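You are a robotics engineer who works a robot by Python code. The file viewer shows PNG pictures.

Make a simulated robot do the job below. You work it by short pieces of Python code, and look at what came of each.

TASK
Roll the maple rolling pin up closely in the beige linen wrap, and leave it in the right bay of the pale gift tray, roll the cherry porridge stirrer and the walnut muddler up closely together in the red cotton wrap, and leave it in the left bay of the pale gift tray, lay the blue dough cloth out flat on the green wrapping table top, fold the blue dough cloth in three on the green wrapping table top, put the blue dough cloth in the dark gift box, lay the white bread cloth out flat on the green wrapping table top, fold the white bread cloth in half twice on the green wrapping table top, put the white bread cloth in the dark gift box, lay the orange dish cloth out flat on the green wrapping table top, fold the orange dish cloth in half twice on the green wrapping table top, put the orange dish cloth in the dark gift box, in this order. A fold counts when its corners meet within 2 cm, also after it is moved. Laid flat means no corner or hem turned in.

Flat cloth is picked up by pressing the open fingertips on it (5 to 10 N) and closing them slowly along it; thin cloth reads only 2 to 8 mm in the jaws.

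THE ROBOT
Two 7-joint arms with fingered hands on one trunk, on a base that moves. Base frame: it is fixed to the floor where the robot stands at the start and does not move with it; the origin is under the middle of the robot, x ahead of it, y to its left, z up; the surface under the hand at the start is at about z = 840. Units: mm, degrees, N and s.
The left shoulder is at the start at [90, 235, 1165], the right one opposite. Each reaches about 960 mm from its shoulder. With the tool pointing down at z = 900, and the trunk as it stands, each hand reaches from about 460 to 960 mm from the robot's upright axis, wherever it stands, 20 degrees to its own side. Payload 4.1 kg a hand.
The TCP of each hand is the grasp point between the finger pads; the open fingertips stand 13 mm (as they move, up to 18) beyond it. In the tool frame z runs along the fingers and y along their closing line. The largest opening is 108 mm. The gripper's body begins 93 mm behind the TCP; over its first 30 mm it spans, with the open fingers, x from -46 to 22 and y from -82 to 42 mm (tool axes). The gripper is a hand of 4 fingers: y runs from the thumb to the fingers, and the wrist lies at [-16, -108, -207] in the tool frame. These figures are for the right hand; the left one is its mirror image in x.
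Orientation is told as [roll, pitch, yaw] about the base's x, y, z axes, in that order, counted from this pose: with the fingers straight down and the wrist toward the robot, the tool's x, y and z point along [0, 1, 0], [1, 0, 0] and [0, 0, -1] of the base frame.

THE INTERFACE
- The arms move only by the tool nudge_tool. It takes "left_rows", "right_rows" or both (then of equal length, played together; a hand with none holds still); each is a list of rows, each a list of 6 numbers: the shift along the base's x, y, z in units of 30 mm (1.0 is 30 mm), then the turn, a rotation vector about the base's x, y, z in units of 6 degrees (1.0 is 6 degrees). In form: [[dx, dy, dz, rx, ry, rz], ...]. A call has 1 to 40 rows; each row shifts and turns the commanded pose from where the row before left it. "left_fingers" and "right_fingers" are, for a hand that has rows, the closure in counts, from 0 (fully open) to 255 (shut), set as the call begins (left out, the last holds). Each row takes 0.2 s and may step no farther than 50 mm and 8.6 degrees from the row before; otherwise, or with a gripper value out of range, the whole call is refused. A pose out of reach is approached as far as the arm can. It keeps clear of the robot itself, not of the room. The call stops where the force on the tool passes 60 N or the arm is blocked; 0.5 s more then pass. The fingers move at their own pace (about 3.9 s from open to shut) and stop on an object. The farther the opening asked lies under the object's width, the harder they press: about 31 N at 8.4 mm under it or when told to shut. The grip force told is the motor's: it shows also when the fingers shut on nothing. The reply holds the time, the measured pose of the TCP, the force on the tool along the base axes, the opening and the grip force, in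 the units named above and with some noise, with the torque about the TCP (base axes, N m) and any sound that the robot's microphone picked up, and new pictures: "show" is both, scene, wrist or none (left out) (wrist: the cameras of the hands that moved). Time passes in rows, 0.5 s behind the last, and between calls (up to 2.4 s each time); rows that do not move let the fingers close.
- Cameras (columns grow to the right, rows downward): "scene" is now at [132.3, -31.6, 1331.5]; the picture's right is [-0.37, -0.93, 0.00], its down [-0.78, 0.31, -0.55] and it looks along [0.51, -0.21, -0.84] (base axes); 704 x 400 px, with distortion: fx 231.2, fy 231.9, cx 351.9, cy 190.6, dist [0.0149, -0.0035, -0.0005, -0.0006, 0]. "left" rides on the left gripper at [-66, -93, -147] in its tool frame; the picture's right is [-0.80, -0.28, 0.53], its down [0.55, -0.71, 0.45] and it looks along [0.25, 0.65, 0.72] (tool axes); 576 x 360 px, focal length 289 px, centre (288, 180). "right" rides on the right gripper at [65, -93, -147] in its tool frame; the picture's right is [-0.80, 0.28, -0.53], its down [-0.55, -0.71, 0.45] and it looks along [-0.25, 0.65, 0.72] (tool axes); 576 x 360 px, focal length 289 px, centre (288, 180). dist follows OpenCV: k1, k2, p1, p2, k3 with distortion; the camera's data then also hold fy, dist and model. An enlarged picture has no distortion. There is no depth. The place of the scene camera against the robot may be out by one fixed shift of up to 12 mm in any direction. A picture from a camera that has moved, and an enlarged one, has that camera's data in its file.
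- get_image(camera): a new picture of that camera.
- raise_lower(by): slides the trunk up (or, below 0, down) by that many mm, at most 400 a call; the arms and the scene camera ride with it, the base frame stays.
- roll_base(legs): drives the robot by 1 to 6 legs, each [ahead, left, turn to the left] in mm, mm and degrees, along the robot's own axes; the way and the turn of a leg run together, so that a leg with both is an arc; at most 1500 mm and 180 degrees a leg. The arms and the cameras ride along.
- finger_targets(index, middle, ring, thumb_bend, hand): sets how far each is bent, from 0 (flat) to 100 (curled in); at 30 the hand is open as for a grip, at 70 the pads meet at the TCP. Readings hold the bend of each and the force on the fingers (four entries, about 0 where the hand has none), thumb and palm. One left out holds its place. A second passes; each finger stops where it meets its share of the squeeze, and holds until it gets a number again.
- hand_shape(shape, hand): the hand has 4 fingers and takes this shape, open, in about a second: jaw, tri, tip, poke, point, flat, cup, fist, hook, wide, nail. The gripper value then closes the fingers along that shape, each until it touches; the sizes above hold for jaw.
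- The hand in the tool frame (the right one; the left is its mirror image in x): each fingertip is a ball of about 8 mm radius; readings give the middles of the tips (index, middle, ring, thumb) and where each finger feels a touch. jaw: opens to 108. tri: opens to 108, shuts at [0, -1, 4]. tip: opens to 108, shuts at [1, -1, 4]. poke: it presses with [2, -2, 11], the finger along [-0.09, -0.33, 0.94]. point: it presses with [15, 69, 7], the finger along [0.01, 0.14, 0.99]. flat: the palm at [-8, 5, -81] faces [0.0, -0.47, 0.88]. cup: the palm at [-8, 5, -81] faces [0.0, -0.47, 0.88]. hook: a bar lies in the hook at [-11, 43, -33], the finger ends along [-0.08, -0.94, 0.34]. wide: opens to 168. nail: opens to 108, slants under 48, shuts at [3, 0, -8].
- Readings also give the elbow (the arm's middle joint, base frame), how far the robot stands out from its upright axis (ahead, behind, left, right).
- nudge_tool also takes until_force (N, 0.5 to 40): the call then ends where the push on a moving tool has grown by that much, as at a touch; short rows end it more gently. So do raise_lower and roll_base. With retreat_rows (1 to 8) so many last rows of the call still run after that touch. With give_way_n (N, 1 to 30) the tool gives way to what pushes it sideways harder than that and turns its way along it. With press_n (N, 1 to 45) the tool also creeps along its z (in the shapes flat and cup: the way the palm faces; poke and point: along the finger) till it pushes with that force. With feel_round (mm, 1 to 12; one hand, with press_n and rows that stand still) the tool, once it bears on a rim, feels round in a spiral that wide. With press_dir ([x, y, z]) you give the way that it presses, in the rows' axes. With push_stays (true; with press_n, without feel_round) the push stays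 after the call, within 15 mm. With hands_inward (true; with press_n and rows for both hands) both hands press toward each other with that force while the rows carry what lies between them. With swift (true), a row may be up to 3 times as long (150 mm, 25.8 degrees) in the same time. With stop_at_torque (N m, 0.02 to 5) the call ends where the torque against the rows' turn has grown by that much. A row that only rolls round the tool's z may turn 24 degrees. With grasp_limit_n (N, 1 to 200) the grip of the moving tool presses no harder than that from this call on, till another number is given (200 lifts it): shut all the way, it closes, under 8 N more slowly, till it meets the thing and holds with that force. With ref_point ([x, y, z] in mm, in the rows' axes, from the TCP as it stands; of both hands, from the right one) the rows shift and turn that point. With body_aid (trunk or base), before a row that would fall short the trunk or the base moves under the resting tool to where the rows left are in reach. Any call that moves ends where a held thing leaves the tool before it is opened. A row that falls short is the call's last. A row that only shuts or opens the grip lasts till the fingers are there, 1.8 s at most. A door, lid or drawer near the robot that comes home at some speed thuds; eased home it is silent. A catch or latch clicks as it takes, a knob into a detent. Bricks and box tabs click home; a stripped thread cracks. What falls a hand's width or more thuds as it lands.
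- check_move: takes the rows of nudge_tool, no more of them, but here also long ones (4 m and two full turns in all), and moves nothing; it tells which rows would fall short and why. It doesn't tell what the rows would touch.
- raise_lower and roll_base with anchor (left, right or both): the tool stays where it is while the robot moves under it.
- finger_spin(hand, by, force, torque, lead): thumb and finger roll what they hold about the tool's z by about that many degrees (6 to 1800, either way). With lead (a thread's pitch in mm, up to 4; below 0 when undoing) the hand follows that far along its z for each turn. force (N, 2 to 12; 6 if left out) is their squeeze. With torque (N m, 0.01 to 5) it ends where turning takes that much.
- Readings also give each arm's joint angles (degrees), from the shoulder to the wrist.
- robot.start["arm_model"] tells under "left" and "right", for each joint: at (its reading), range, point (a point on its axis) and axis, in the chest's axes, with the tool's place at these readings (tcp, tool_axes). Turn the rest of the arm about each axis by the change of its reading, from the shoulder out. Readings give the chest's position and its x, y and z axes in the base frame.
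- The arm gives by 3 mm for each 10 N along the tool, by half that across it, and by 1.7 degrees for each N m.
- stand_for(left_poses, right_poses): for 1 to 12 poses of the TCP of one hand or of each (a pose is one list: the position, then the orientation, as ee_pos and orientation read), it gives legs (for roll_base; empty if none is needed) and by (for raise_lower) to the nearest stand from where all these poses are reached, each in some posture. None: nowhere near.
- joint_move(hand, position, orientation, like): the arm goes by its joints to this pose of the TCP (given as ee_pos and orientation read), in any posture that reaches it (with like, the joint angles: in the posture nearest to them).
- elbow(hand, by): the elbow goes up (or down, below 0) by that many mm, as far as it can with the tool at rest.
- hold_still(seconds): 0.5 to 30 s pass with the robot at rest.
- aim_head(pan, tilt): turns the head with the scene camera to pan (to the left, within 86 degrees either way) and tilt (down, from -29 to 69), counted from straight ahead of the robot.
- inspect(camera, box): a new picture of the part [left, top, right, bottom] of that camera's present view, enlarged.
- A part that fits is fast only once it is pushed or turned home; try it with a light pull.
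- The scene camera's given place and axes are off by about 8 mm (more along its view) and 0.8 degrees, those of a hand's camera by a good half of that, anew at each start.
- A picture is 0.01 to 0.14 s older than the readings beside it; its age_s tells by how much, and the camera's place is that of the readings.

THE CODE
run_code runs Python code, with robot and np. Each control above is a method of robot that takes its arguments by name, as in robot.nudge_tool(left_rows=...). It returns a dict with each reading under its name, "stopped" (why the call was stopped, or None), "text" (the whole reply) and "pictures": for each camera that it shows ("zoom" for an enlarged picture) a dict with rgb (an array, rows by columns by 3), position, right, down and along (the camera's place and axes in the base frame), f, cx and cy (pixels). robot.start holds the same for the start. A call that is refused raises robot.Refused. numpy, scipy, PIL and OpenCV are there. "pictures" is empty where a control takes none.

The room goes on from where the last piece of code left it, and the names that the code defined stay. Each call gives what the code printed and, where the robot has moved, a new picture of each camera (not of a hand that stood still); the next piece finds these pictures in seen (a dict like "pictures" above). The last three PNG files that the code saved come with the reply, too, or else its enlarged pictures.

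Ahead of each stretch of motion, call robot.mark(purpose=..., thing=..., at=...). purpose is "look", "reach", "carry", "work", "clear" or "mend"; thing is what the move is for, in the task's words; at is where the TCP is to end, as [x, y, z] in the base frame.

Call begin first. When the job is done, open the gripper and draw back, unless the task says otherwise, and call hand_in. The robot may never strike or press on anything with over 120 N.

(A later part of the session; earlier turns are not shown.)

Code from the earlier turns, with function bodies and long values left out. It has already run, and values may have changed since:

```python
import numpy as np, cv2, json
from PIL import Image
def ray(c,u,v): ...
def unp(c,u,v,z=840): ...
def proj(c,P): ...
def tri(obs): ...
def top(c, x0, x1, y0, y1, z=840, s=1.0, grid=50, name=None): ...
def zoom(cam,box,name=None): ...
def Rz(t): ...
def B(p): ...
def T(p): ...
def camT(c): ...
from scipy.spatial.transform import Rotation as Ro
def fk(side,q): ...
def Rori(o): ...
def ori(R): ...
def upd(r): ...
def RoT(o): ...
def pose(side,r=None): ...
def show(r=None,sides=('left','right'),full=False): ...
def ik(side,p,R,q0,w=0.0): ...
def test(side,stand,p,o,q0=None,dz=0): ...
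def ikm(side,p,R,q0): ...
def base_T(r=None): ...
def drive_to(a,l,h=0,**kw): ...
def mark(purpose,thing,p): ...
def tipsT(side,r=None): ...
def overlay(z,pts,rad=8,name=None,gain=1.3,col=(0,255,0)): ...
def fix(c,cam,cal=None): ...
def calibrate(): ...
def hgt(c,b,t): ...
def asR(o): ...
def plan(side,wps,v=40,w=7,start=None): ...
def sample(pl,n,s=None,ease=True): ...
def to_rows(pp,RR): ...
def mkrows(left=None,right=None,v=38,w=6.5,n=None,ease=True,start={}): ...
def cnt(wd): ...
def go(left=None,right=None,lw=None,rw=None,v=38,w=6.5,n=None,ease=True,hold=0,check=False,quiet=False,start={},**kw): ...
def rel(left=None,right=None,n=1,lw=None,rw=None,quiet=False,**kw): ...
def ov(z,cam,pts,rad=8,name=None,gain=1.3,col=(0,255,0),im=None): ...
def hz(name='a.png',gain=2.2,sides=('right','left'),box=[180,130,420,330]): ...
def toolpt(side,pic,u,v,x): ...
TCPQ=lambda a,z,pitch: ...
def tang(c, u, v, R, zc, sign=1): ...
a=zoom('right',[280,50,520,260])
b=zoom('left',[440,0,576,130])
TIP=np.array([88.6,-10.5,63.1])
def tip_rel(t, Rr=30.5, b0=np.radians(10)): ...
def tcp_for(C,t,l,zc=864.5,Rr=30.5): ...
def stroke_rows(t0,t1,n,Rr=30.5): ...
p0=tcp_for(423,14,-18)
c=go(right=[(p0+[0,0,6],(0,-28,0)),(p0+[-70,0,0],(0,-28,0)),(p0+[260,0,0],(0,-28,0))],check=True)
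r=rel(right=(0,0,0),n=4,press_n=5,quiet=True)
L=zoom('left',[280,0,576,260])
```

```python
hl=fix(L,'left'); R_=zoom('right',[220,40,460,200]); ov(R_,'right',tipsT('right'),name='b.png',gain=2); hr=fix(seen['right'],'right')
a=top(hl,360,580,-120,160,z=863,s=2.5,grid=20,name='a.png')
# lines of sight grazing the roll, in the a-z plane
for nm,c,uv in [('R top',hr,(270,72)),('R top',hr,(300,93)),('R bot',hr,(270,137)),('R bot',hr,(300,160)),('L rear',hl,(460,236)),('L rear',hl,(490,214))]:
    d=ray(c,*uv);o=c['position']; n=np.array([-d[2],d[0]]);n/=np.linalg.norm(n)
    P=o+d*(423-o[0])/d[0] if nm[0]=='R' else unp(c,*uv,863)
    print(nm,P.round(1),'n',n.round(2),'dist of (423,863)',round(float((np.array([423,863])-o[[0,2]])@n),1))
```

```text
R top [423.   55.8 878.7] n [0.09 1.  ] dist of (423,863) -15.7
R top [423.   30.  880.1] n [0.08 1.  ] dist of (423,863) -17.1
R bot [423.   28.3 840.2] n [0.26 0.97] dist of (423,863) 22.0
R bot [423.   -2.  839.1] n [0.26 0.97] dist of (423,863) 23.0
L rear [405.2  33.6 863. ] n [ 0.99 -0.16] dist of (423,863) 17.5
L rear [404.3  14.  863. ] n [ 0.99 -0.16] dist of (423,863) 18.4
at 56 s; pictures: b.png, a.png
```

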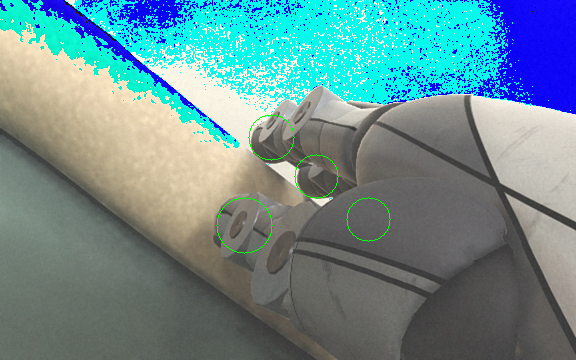

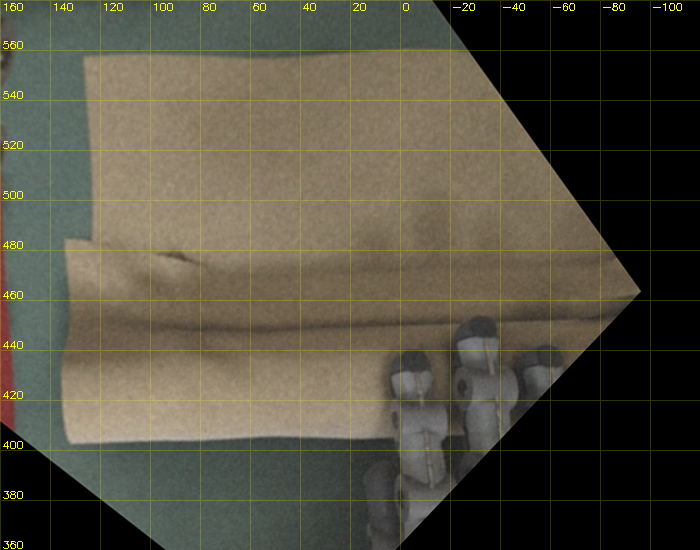

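```python
_ov=ov
def ov(z,cam,pts,rad=8,name=None,gain=1.3,col=(0,255,0),im=None): return _ov(z,cam,pts,rad,name,float(gain),col,im)
ZT=838.5
r=rel(right=(0,0,0),n=3,press_n=5,quiet=True); show(r,['right'],full=True)
```

```text
right pos [353.7  -7.7 813.6] ori [  0.1 -28.2  -0.1] F [-0.3 -2.1  3.9] w 0.0 gf 0.1 ff [0.2, 0.0, 0.0, 0.0, 0.0, 0.0]
   q [84.2, 10.1, -113.3, 103.0, -163.5, 95.8, -45.7] elbow [ 272. -224. 1192.] tips [[433.3, 6.0, 888.3], [444.3, -19.7, 885.7], [435.3, -42.9, 887.6], [386.6, 5.6, 865.1]]
  | right joints allow a turn about the tool's z of: [300.0, -30.0]
at 57 s; pictures: scene, right
```

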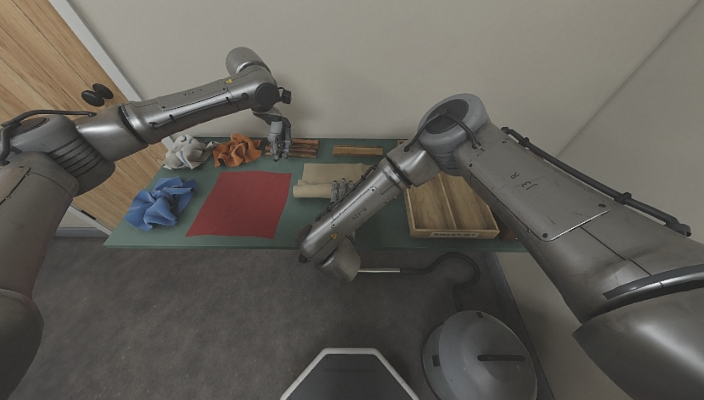

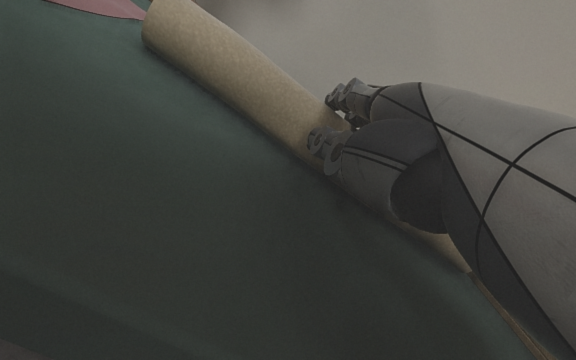

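```python
def sp(t,Rr=29.):
    # fingertip (a,z) from the roll's axis after rolling travel t; 0 = tip right over the axis
    return np.array([t,Rr]) if t>=0 else np.array([Rr*np.sin(t/Rr),Rr*np.cos(t/Rr)])
def stroke_rows(t0,t1,n,Rr=29.):
    ts=np.linspace(t0,t1,n+1); P=np.array([[t+sp(t,Rr)[0],0,sp(t,Rr)[1]] for t in ts])
    return [list(map(float,np.r_[B(d)/30,0,0,0])) for d in np.diff(P,axis=0)]
mark('work','maple rolling pin',(290,-8,811))
r=upd(robot.nudge_tool(right_rows=stroke_rows(19,-12,9),press_n=5)); show(r,['right'],full=True)
L=zoom('left',[280,0,576,260]); ov(L,'left',[],name='b.png',gain=1.8); hl=fix(L,'left')
a=top(hl,320,580,-120,160,z=850,s=2.5,grid=20,name='a.png')
```

```text
right pos [291.4  -8.3 809.5] ori [ -0.  -28.2  -0.1] F [-0.4 -2.   2.3] w 0.0 gf 0.1 ff [0.0, 0.3, 0.0, 0.0, 0.0, 0.0]
   q [82.3, 6.1, -114.4, 108.9, -163.1, 105.4, -42.0] elbow [ 263. -204. 1172.] tips [[371.4, 5.1, 881.8], [382.9, -20.6, 883.1], [371.8, -43.9, 880.6], [324.3, 5.0, 860.9]]
  | right joints allow a turn about the tool's z of: [300.0, -30.0]
at 61 s; pictures: scene, right, b.png, a.png
```

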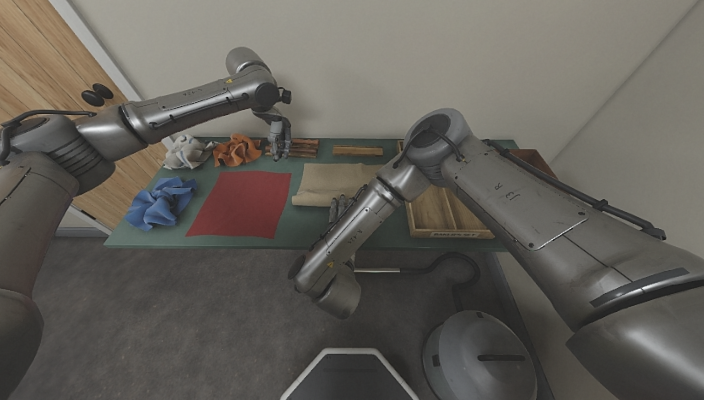

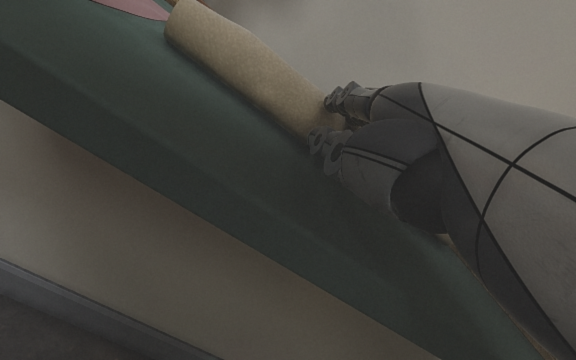

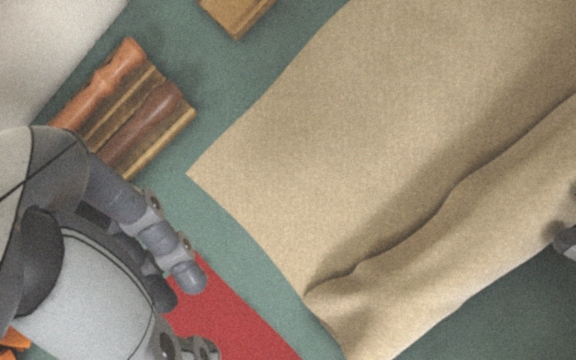

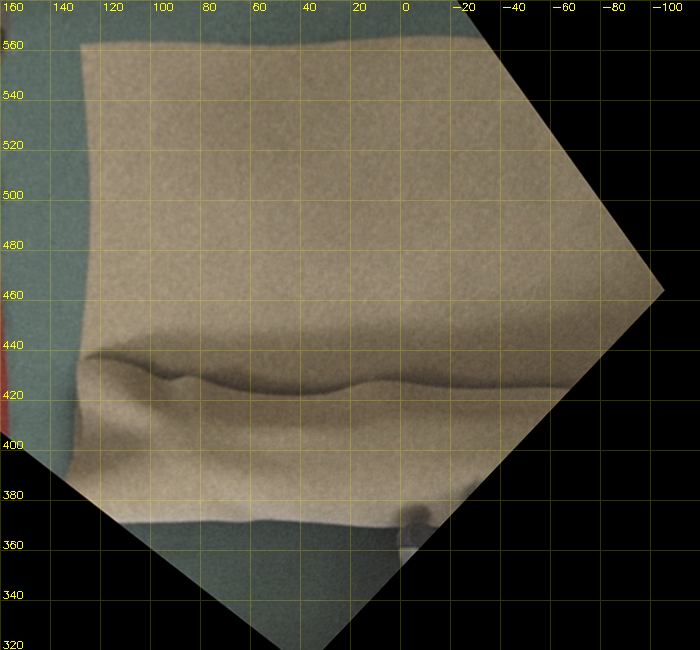

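```python
L=zoom('left',[400,100,576,260]); ov(L,'left',[],name='b.png',gain=1.8)
zz=zoom('scene',[275,165,365,216],'a.png'); s=fix(zz,'scene')
```

```text
at 61 s; pictures: b.png, a.png
```

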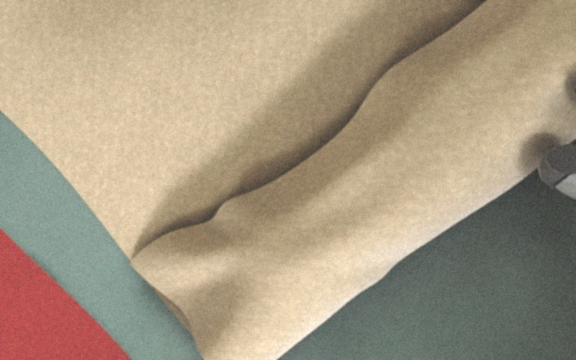

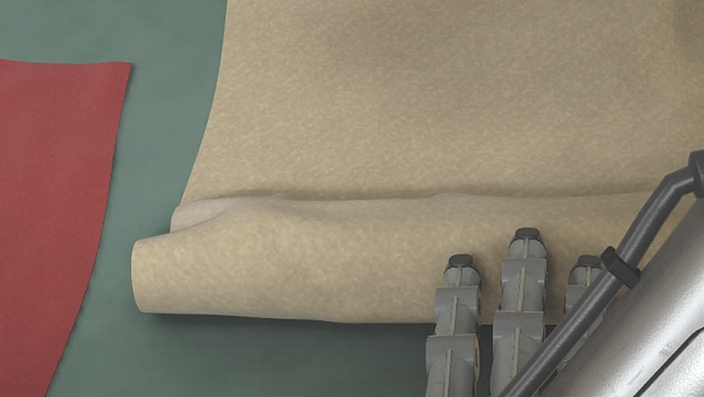

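```python
hl=fix(L,'left')
print('bump',tri([(s,445,197),(hl,385,70)]))
print('kink',tri([(s,283,197),(hl,220,205)]))
print('corner',tri([(s,175,208),(hl,132,261)]))
print('centre',[tang(s,u,v,21.5,860) for u,v in [(150,313),(300,321),(400,323)]])
```

```text
bump (array([427.97833531,  13.59803566, 860.59644261]), [array([ 5.8, -3.2]), array([-3.4,  7.1])])
kink (array([430.1258868 ,  84.75424692, 853.54989007]), [array([-3.5,  0.9]), array([ 1.9, -3.2])])
corner (array([434.27148067, 129.6137975 , 840.8660168 ]), [array([ 2.7, -0.3]), array([-1.4,  2.1])])
centre [array([393.1, 126. ]), array([390.3,  67.6]), array([390.1,  29. ])]
at 61 s; pictures: none, as the robot has not moved
```

```python
mark('reach','beige linen wrap',(388,-112,905))
p,_=pose('right')
r=go(right=[(p+[-2,-2,25],(0,-28,0)),((340,-70,895),(0,-20,0)),((380,-112,925),(0,-10,0))],left=[((460,155,960),(0,25,-9)),((410,100,940),(0,3,-3)),((382,68,925),(0,-10,0))],v=[14,30,30],lw=50,quiet=True)
r=upd(robot.hand_shape(shape='jaw',hand='right')); show(r,full=True)
zz=zoom('scene',[260,150,436,260],'b.png'); s=fix(zz,'scene')
HL=robot.get_image(camera='left')['pictures']['left'];HR=robot.get_image(camera='right')['pictures']['right']
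hl=fix(HL,'left');hr=fix(HR,'right')
a=top(hl,330,480,-210,160,z=860,s=2,grid=20);b=top(hr,330,480,-210,160,z=860,s=2,grid=20);c=top(s,330,480,-210,160,z=860,s=2,grid=20)
Image.fromarray(np.vstack([a,b,c])).save('a.png')
```

```text
left pos [382.5  67.  924.9] ori [ -0.  -10.2  -0.1] F [-1.5 -0.1  1. ] w 48.1 gf 0.0 ff [0.1, 0.0, 0.0, 0.0, 0.0, 0.0]
   q [47.2, 46.4, -71.6, 128.5, 10.4, -88.4, 87.7] elbow [ 148.  408. 1077.] tips [[414.8, 57.8, 926.2], [415.8, 77.2, 926.7], [416.1, 93.8, 931.1], [350.6, 69.8, 916.1]]
right pos [ 380.2 -111.9  924.2] ori [ 0.3 -9.7 -0. ] F [-1.5 -2.   0. ] w 107.4 gf 0.0 ff [0.0, 0.0, 0.1, 0.1, 0.1, 0.0]
   q [103.3, 35.3, -114.3, 115.9, -140.7, 67.2, -54.7] elbow [ 266. -346. 1365.] tips [[442.7, -102.8, 931.0], [442.8, -122.6, 931.1], [448.2, -140.1, 937.2], [328.7, -118.7, 911.8]]
at 64 s; pictures: scene, right, left, b.png, a.png
```

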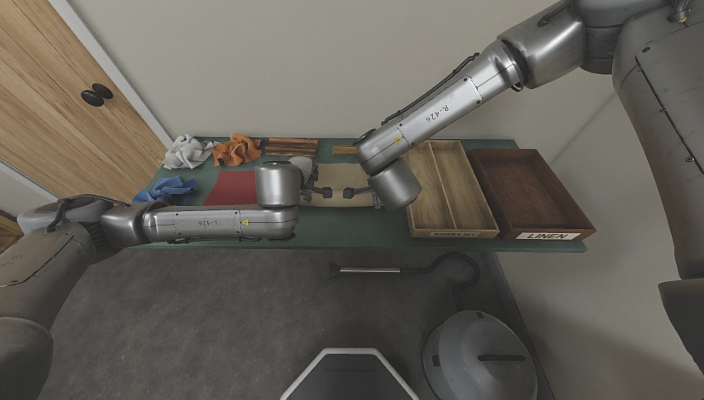

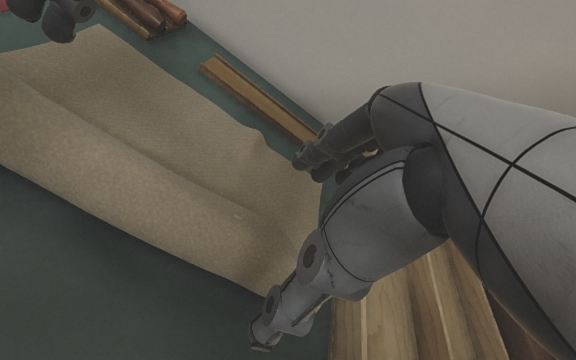

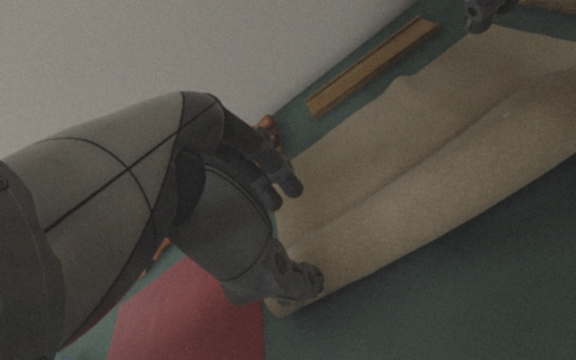

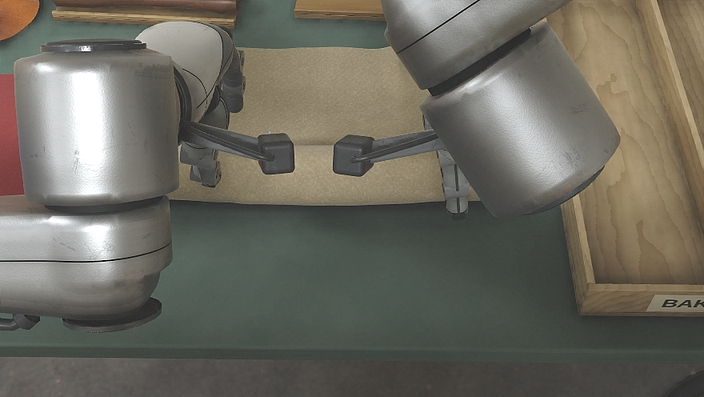

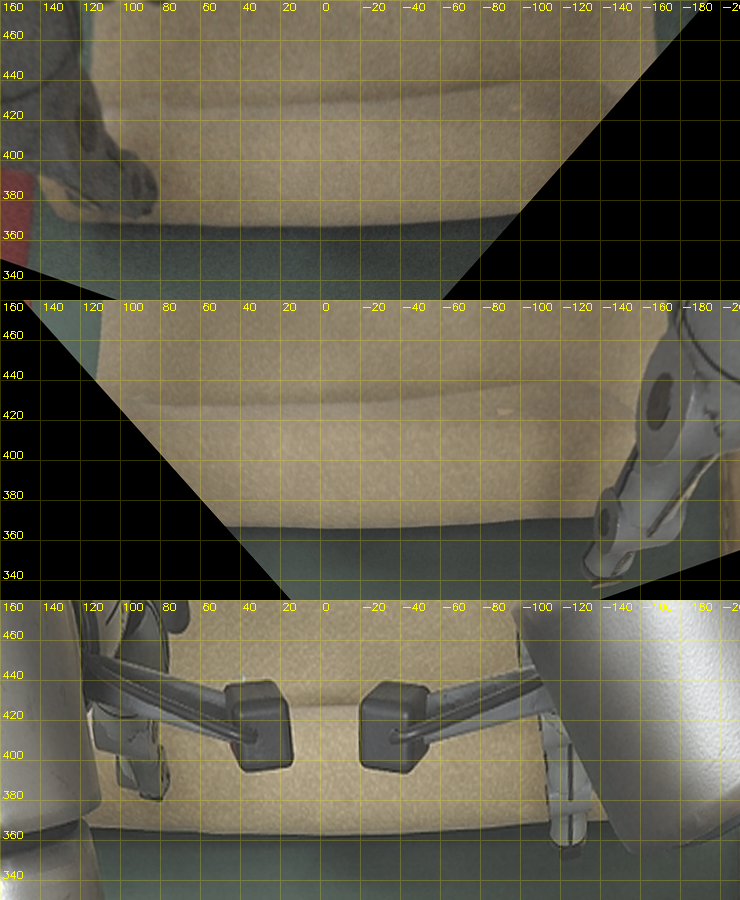

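```python
def grip_wp(C,l,p,zc=860.,d=8.7,yaw=0): return ((C+d*np.sin(np.radians(p)),l,zc+d*np.cos(np.radians(p))),(0,p,yaw))
CL,CR=389.5,393.
mark('reach','beige linen wrap',grip_wp(CR,-112,-10)[0])
r=go(left=[((388,68,902),(0,-10,1))],right=[((391,-112,902),(0,-10,1))],n=8,lw=50,rw=50,quiet=True); show(r)
r=go(left=[grip_wp(CL+1,68,-10,yaw=1)],right=[grip_wp(CR+1,-112,-10,yaw=1)],v=8,quiet=True)
r=rel(left=(0,0,0),right=(0,0,0),n=1,lw=0,rw=0,grasp_limit_n=9,quiet=True); show(r,full=True)
zz=zoom('scene',[260,150,436,260],'b.png'); hz(box=[0,0,576,360])
```

```text
left pos [388.1  68.3 901.7] ori [ -0.1 -10.1   0.9] F [-1.3  0.1  1.8] w 48.1 gf 0.0 ff [0.0, 0.1, 0.0, 0.0, 0.0, 0.0]
right pos [ 391.6 -112.   902.1] ori [ -0.3 -10.    1.1] F [-1.3 -1.4  0.6] w 51.2 gf 0.0 ff [0.1, 0.0, 0.1, 0.1, 0.0, 0.1]
  | left joints allow a turn about the tool's z of: [80.0, -40.0]
  | right joints allow a turn about the tool's z of: [50.0, -140.0]
left pos [388.8  67.4 870.3] ori [  0.3 -10.1   1.2] F [ 0.3 -0.5  5.4] w 27.0 gf 9.4 ff [0.0, 0.0, 0.0, 0.0, 0.6, 0.0]
   q [43.6, 43.9, -74.5, 121.4, 4.7, -83.7, 89.3] elbow [ 136.  401. 1052.] tips [[409.6, 59.1, 869.2], [409.8, 77.3, 869.2], [405.6, 95.9, 872.5], [358.7, 69.9, 860.8]]
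right pos [ 391.4 -112.1  869.4] ori [ 0.1 -9.9  1.2] F [-1.2 -0.1  2.6] w 31.7 gf 8.5 ff [0.2, 0.4, 0.1, 0.0, 0.3, 0.0]
   q [96.9, 32.1, -115.9, 110.6, -147.2, 65.9, -54.0] elbow [ 276. -340. 1318.] tips [[413.3, -103.2, 869.9], [412.2, -122.1, 867.7], [413.7, -138.3, 872.8], [360.9, -116.4, 860.9]]
  | left joints allow a turn about the tool's z of: [100.0, -40.0]
  | right joints allow a turn about the tool's z of: [50.0, -140.0]
at 72 s; pictures: scene, right, left, b.png, a.png
```

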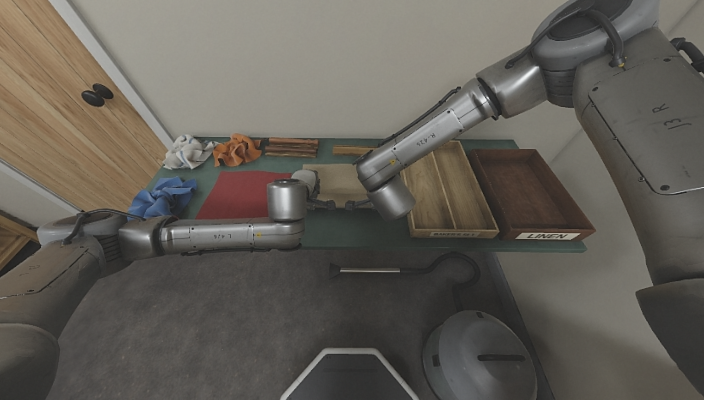

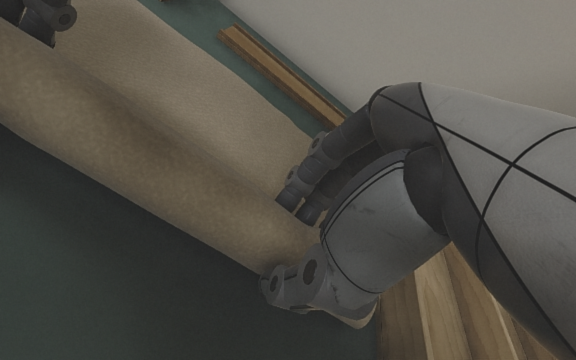

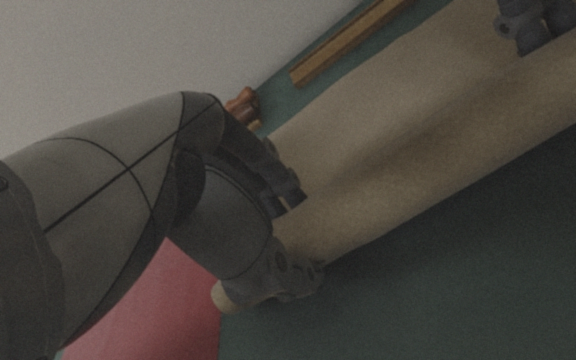

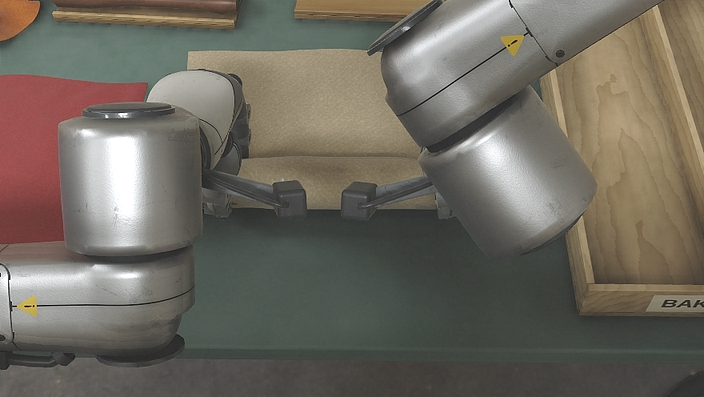

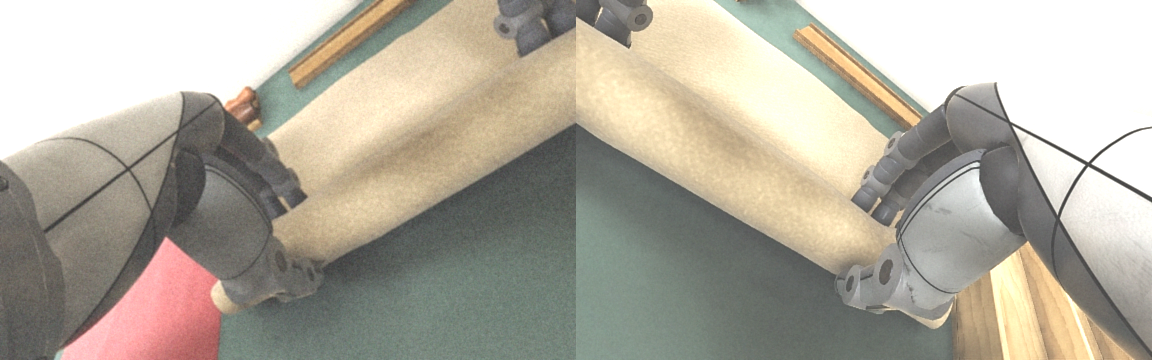

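```python
def turn_wps(side,C,dth,Rr=21.5,zc=860.,lift=0,k=4,start=None):
    p,R=start or pose(side); c=np.array([C,p[1],zc]); out=[]
    for t in np.linspace(0,1,k+1)[1:]:
        Q=Ro.from_euler('y',dth*t,degrees=True).as_matrix()
        out.append((c+[Rr*np.radians(dth*t),0,lift*t]+Q@(p-c),Q@R))
    return out
CL,CR=385.,387.5
wl,wr=turn_wps('left',CL,36),turn_wps('right',CR,36)
mark('work','beige linen wrap',wr[-1][0])
r=go(left=wl,right=wr,w=4.5,quiet=True); show(r,full=True)
CL+=13.5;CR+=13.5
zz=zoom('scene',[260,150,436,260],'b.png'); hz(box=[0,0,576,360],gain=1.7)
```

```text
left pos [407.7  67.4 865.4] ori [ 1.  26.1  1.4] F [-1.6 -0.6  1.7] w 27.0 gf 8.9 ff [0.0, 0.0, 0.0, 0.0, 0.9, 0.0]
   q [56.6, 40.1, -66.0, 104.0, 56.4, -86.4, 72.0] elbow [ 200.  360. 1108.] tips [[422.3, 58.9, 852.3], [422.2, 77.2, 853.7], [422.0, 95.2, 857.4], [377.1, 70.0, 876.2]]
right pos [ 411.1 -112.   866.2] ori [ 0.8 25.9  1.2] F [-0.9 -0.4  4. ] w 31.5 gf 8.9 ff [0.2, 0.3, 0.1, 0.0, 0.3, 0.1]
   q [93.8, 35.1, -115.0, 79.5, -82.6, 46.3, -118.8] elbow [ 273. -364. 1303.] tips [[429.1, -103.1, 853.8], [426.7, -120.1, 852.1], [431.1, -138.2, 856.0], [381.4, -116.2, 877.2]]
  | left joints allow a turn about the tool's z of: [130.0, -30.0]
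  | right joints allow a turn about the tool's z of: [110.0, -30.0]
at 74 s; pictures: scene, right, left, b.png, a.png
```

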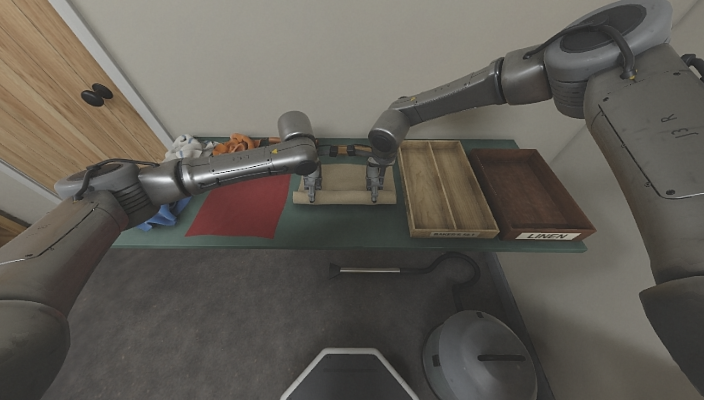

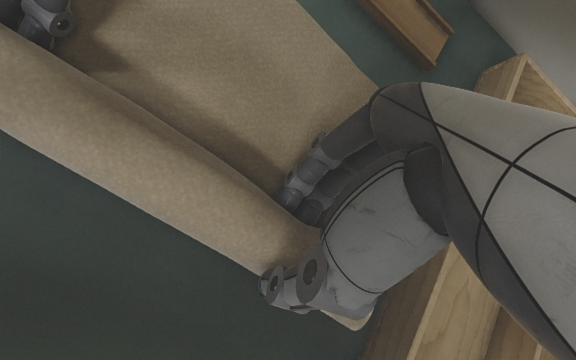

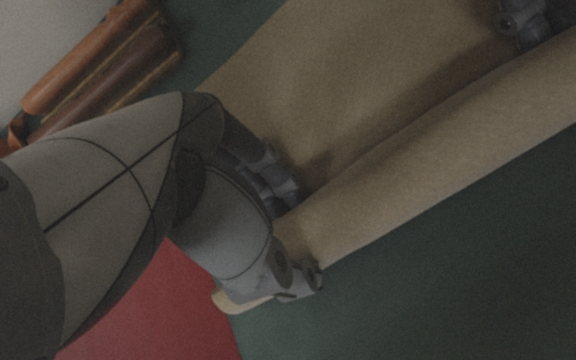

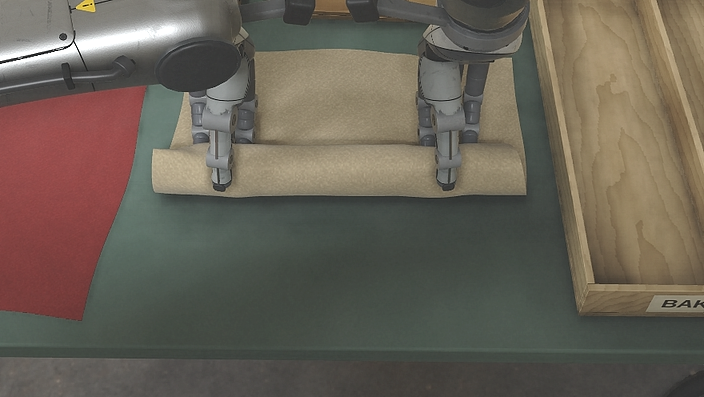

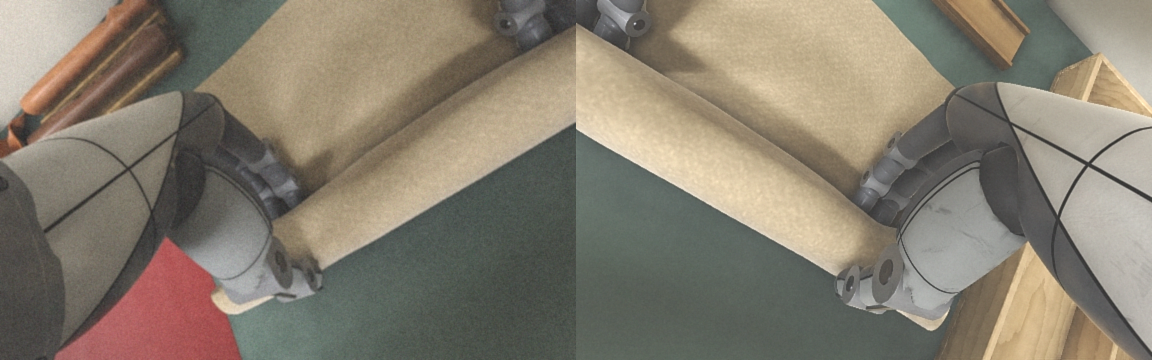

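```python
def regrip_wps(C,l,p0,p1,yaw=1,k=3,zc=860.,d=8.7):
    return [grip_wp(C,l,p,zc=zc,d=d+(1.5 if i<k-1 else 0),yaw=yaw) for i,p in enumerate(np.linspace(p0,p1,k+1)[1:])]
mark('work','beige linen wrap',grip_wp(CL+17,68,26)[0])
r=rel(left=(0,0,2),n=2,lw=45,quiet=True)
r=go(left=regrip_wps(CL+1,68,26,-20),w=7,quiet=True)
r=rel(left=(0,0,0),n=1,lw=0,quiet=True); show(r,['left'],full=True)
r=rel(right=(0,0,2),n=2,rw=46,quiet=True)
r=go(right=regrip_wps(CR+1,-112,26,-20),w=7,quiet=True)
r=rel(right=(0,0,0),n=1,rw=0,quiet=True); show(r,['right'],full=True)
wl,wr=turn_wps('left',CL,46),turn_wps('right',CR,46)
r=go(left=wl,right=wr,w=5,quiet=True); show(r,full=True)
CL+=17.3;CR+=17.3
zz=zoom('scene',[260,140,436,250],'b.png'); hz(box=[0,0,576,360],gain=1.7)
```

```text
left pos [396.8  68.1 868.6] ori [  0.  -19.9   1.1] F [ 0.4 -1.9  4. ] w 27.3 gf 9.1 ff [1.1, 0.0, 0.0, 0.0, 2.9, 0.1]
   q [40.6, 43.6, -77.0, 119.2, -9.7, -81.0, 92.8] elbow [ 121.  403. 1036.] tips [[416.5, 59.8, 870.6], [417.2, 78.7, 870.6], [414.0, 95.8, 874.7], [369.3, 70.8, 854.1]]
  | left joints allow a turn about the tool's z of: [210.0, -80.0]
right pos [ 398.6 -111.4  870. ] ori [ -0.1 -20.    1.4] F [ 0.7 -0.3  3.1] w 30.9 gf 9.2 ff [0.7, 0.0, 0.0, 0.0, 1.2, 0.0]
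   q [96.7, 27.5, -119.9, 113.2, -157.2, 76.5, -44.1] elbow [ 281. -311. 1307.] tips [[420.2, -102.7, 872.8], [419.9, -120.7, 872.6], [418.0, -138.7, 876.2], [371.4, -116.1, 856.9]]
  | right joints allow a turn about the tool's z of: [50.0, -10.0]
left pos [421.3  67.8 866.4] ori [ 0.6 26.1  0.8] F [-2.1 -0.1  0.6] w 26.8 gf 8.7 ff [1.2, 0.0, 0.0, 0.0, 3.4, 0.0]
   q [57.9, 39.8, -66.4, 101.5, 57.6, -84.9, 70.2] elbow [ 204.  357. 1113.] tips [[434.7, 60.0, 853.2], [435.6, 78.8, 853.5], [437.8, 95.5, 858.1], [390.4, 70.5, 877.2]]
right pos [ 423.8 -111.7  867.1] ori [ 0.8 26.3  1.3] F [ 0.3  0.1 -0.3] w 27.6 gf 8.6 ff [0.7, 0.0, 0.0, 0.0, 1.1, 0.0]
   q [95.5, 33.6, -118.7, 76.6, -76.8, 44.1, -122.9] elbow [ 276. -352. 1310.] tips [[439.7, -103.2, 853.5], [441.0, -120.7, 854.1], [441.7, -139.0, 857.5], [395.5, -115.5, 876.2]]
  | left joints allow a turn about the tool's z of: [120.0, -30.0]
  | right joints allow a turn about the tool's z of: [100.0, -30.0]
at 90 s; pictures: scene, right, left, b.png, a.png
```

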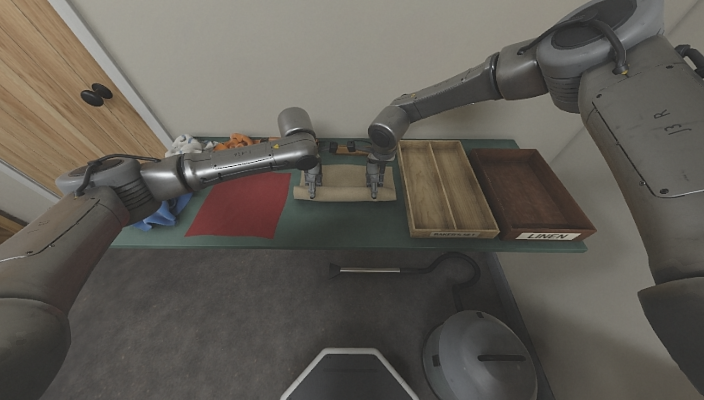

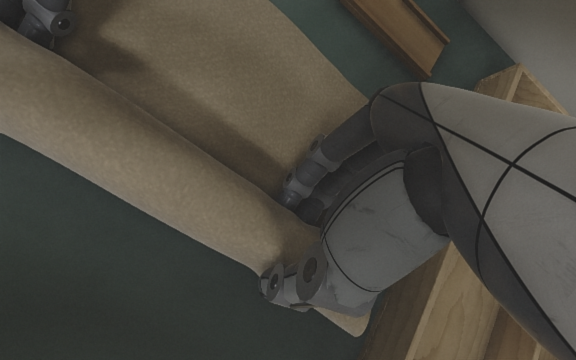

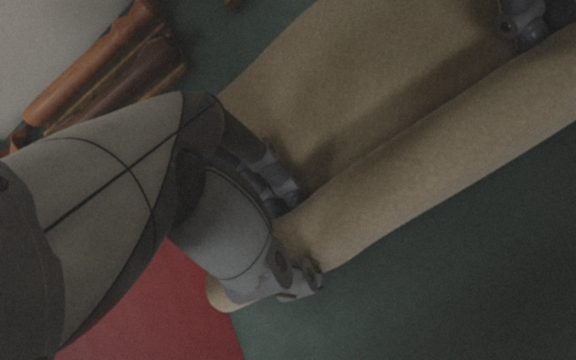

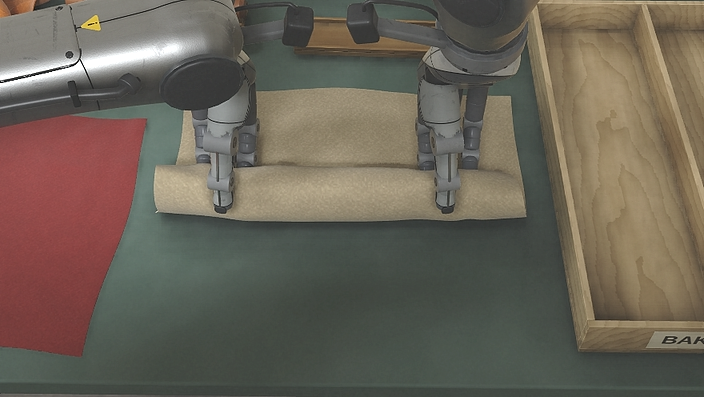

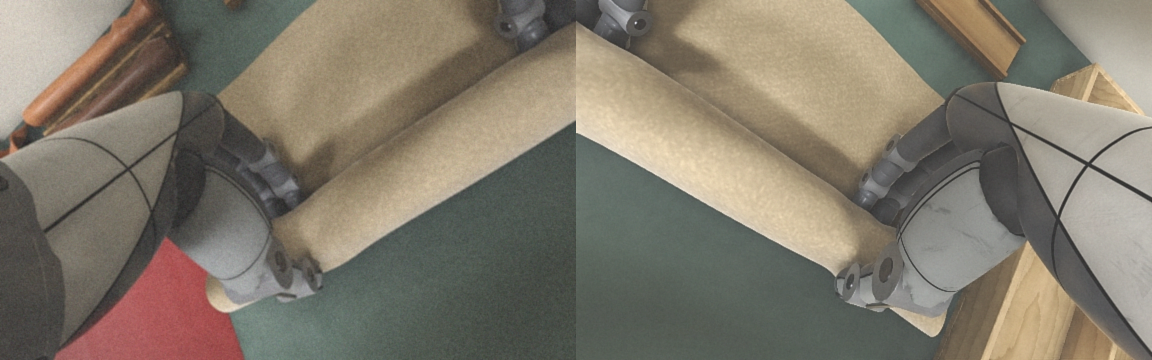

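```python
mark('clear','beige linen wrap',(470,-200,960))
r=rel(left=(0,0,4),right=(0,0,4),n=3,lw=56,rw=58,quiet=True)
r=go(left=[((432,68,895),(0,22,0)),((420,55,925),(0,5,0)),((345,-30,905),(0,-28,0))],right=[((435,-112,895),(0,24,0)),((455,-150,940),(0,25,5)),((480,-205,965),(0,28,10))],v=[16,28,32],quiet=True)
r=upd(robot.hand_shape(shape='flat',hand='left')); show(r,full=True)
zz=zoom('scene',[260,140,436,250],'b.png'); s=fix(zz,'scene')
HR=robot.get_image(camera='right')['pictures']['right'];hr=fix(HR,'right')
b=top(hr,360,590,-210,160,z=860,s=2,grid=20,name='a.png')
```

```text
left pos [344.6 -30.9 905.3] ori [  0.1 -27.7   0.1] F [-1.4  0.   1. ] w 103.7 gf 0.1 ff [0.0, 0.1, 0.0, 0.1, 0.0, 0.0]
   q [47.0, 30.6, -88.1, 122.1, -18.4, -99.5, 97.8] elbow [ 166.  320. 1021.] tips [[422.1, -43.0, 970.6], [433.4, -19.6, 967.5], [423.6, 2.8, 968.1], [376.5, -43.9, 952.1]]
right pos [ 479.7 -205.7  964.7] ori [ 0.4 27.9 10.1] F [-0.5  0.3  0. ] w 56.4 gf 0.1 ff [0.0, 0.0, 0.0, 0.0, 0.1, 0.0]
   q [96.3, 45.6, -112.2, 70.1, -67.3, 55.3, -153.5] elbow [ 251. -422. 1339.] tips [[508.1, -191.6, 943.1], [511.6, -209.5, 943.5], [516.0, -226.5, 947.6], [447.9, -215.7, 979.7]]
at 95 s; pictures: scene, right, left, b.png, a.png
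```

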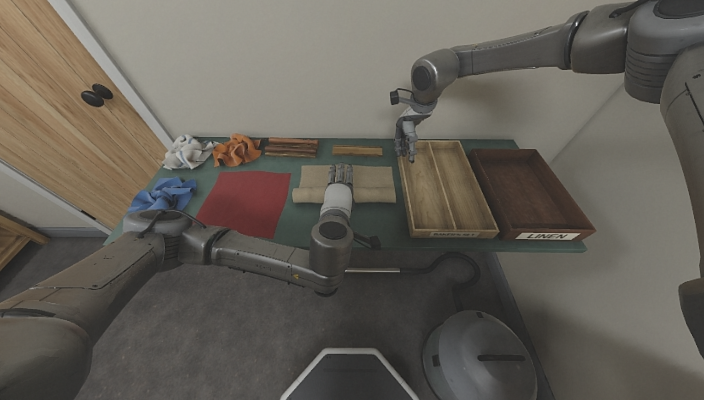

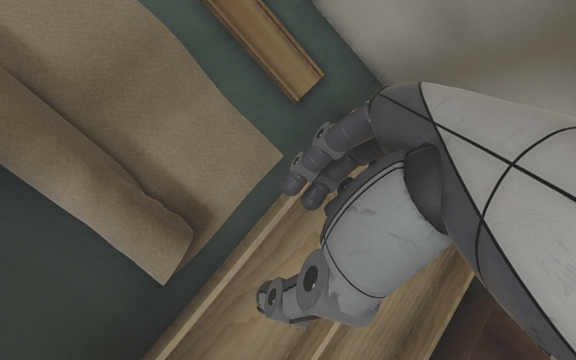

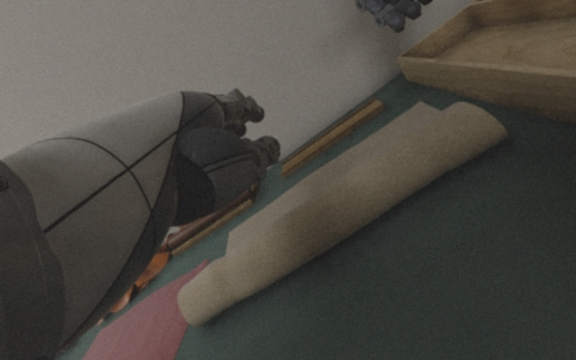

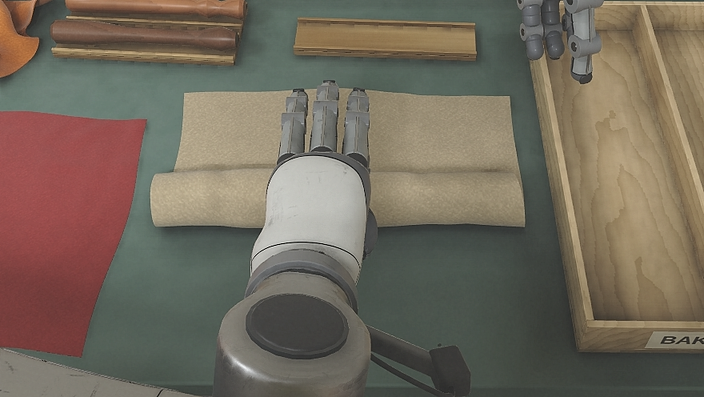

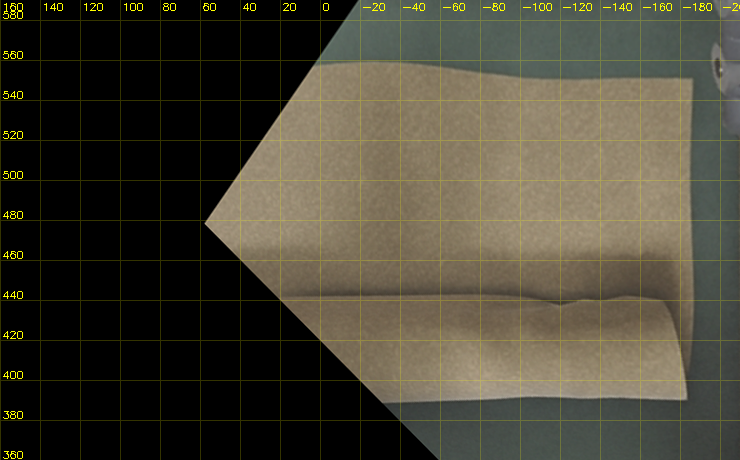

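```python
A=zoom('right',[40,110,260,300]); ov(A,'right',[],name='a.png',gain=2)
A2=zoom('scene',[350,170,410,215],'b.png')
A3=zoom('scene',[280,170,340,215],'c.png')
```

```text
at 95 s; pictures: a.png, b.png, c.png
```

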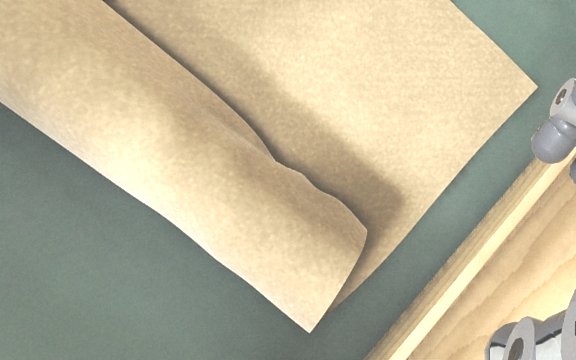

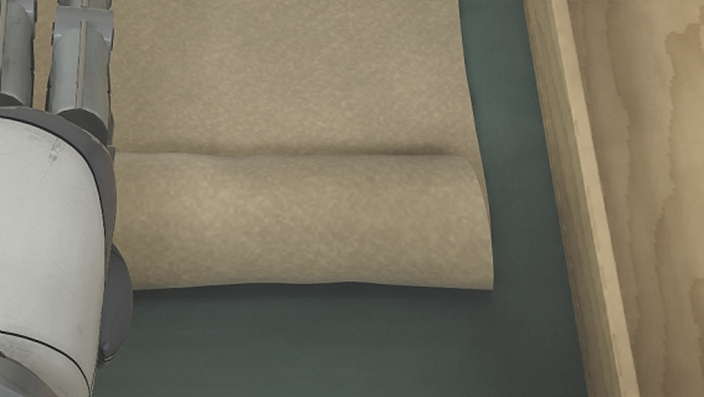

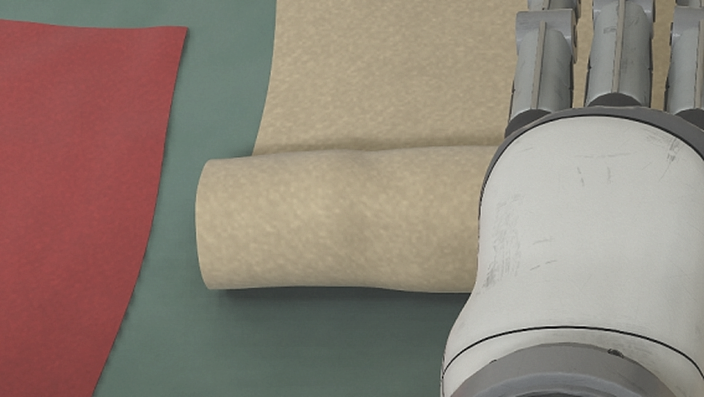

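```python
def flat_tcp(C,t,l=-31,ztop=814.,Rr=29.):
    x,z=sp(t,Rr); return np.array([C+x-90.5,l,ztop+z-Rr])
def look_roll(name='b.png'):
    zz=zoom('scene',[260,130,436,230],name); return fix(zz,'scene')
C=412.
mark('work','maple rolling pin',flat_tcp(C+44,26))
p0=flat_tcp(C,-18)
r=go(left=[(p0+[-3,0,25],(0,-28,0)),(p0+[-1,0,1],(0,-28,0))],v=[26,12],quiet=True); show(r,['left'],full=True)
r=upd(robot.nudge_tool(left_rows=stroke_rows(-18,26,10),press_n=5)); show(r,['left'],full=True)
s=look_roll()
HR=robot.get_image(camera='right')['pictures']['right'];hr=fix(HR,'right')
b=top(hr,380,610,-210,60,z=860,s=2,grid=20,name='a.png')
```

```text
left pos [303.4 -30.6 809.9] ori [  0.2 -28.2   0.1] F [-0.8 -0.3  2.7] w 0.0 gf 0.0 ff [0.1, 0.0, 0.0, 0.0, 0.0, 0.0]
   q [40.3, 28.5, -97.0, 112.8, -28.4, -95.9, 106.1] elbow [128. 317. 981.] tips [[383.5, -43.2, 882.3], [395.5, -19.4, 883.5], [383.2, 4.9, 882.1], [335.8, -45.1, 860.9]]
  | left joints allow a turn about the tool's z of: [210.0, -70.0]
left pos [391.3 -30.9 814.3] ori [  0.2 -28.5   0.2] F [-1.3 -0.8  4.3] w 103.7 gf 0.1 ff [0.0, 0.1, 0.1, 0.0, 0.0, 0.0]
   q [44.2, 28.8, -90.4, 103.8, -22.7, -84.9, 105.0] elbow [ 152.  313. 1001.] tips [[471.0, -43.3, 887.1], [481.7, -18.7, 883.6], [469.3, 4.6, 885.7], [423.5, -45.3, 865.5]]
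  | left joints allow a turn about the tool's z of: [240.0, -90.0]
at 99 s; pictures: scene, left, b.png, a.png
```

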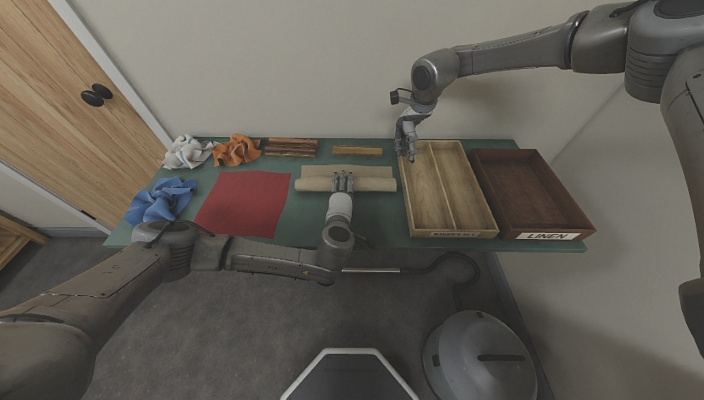

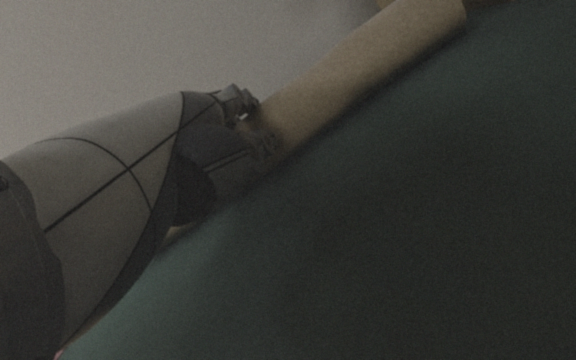

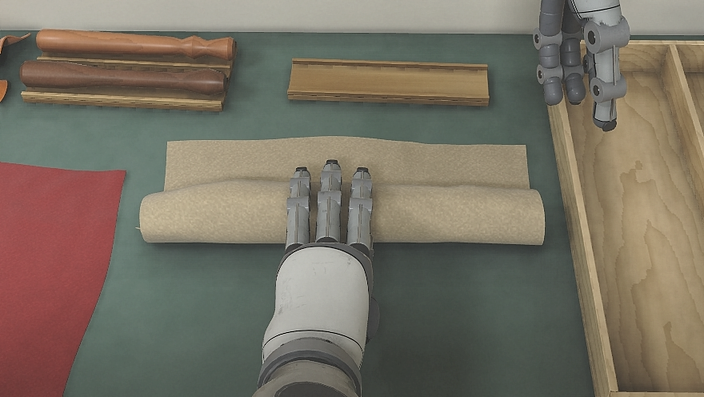

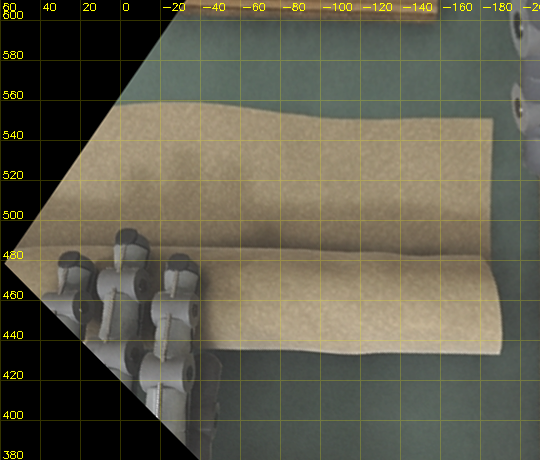

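```python
def stroke(side,C,t0=-18,t1=26,l=-31,ztop=815.,Rr=29.,press=5,n=9):
    p,_=pose(side); p0=flat_tcp(C,t0,l,ztop,Rr)
    go(**{side:[(p+[-3,0,13],(0,-28,0)),(p0+[-1,0,17],(0,-28,0)),(p0+[-1,0,1],(0,-28,0))]},v=[10,20,10],quiet=True)
    r=upd(robot.nudge_tool(**{side+'_rows':stroke_rows(t0,t1,n,Rr)},press_n=press)); show(r,[side],full=True); return r
mark('work','maple rolling pin',flat_tcp(500,26))
stroke('left',456.)
s=look_roll()
HR=robot.get_image(camera='right')['pictures']['right'];hr=fix(HR,'right')
b=top(hr,380,610,-210,60,z=860,s=2,grid=20,name='a.png')
```

```text
left pos [434.  -31.1 815.3] ori [ -0.4 -28.1   0.1] F [-0.8  0.2  6.1] w 103.7 gf 0.1 ff [0.1, 0.1, 0.0, 0.0, 0.1, 0.1]
   q [45.2, 28.3, -86.4, 98.3, -20.4, -78.3, 103.3] elbow [ 159.  308. 1006.] tips [[512.6, -42.7, 887.0], [524.7, -19.5, 884.1], [513.6, 3.7, 885.8], [466.4, -45.3, 866.4]]
  | left joints allow a turn about the tool's z of: [250.0, -100.0]
at 103 s; pictures: scene, left, b.png, a.png
```

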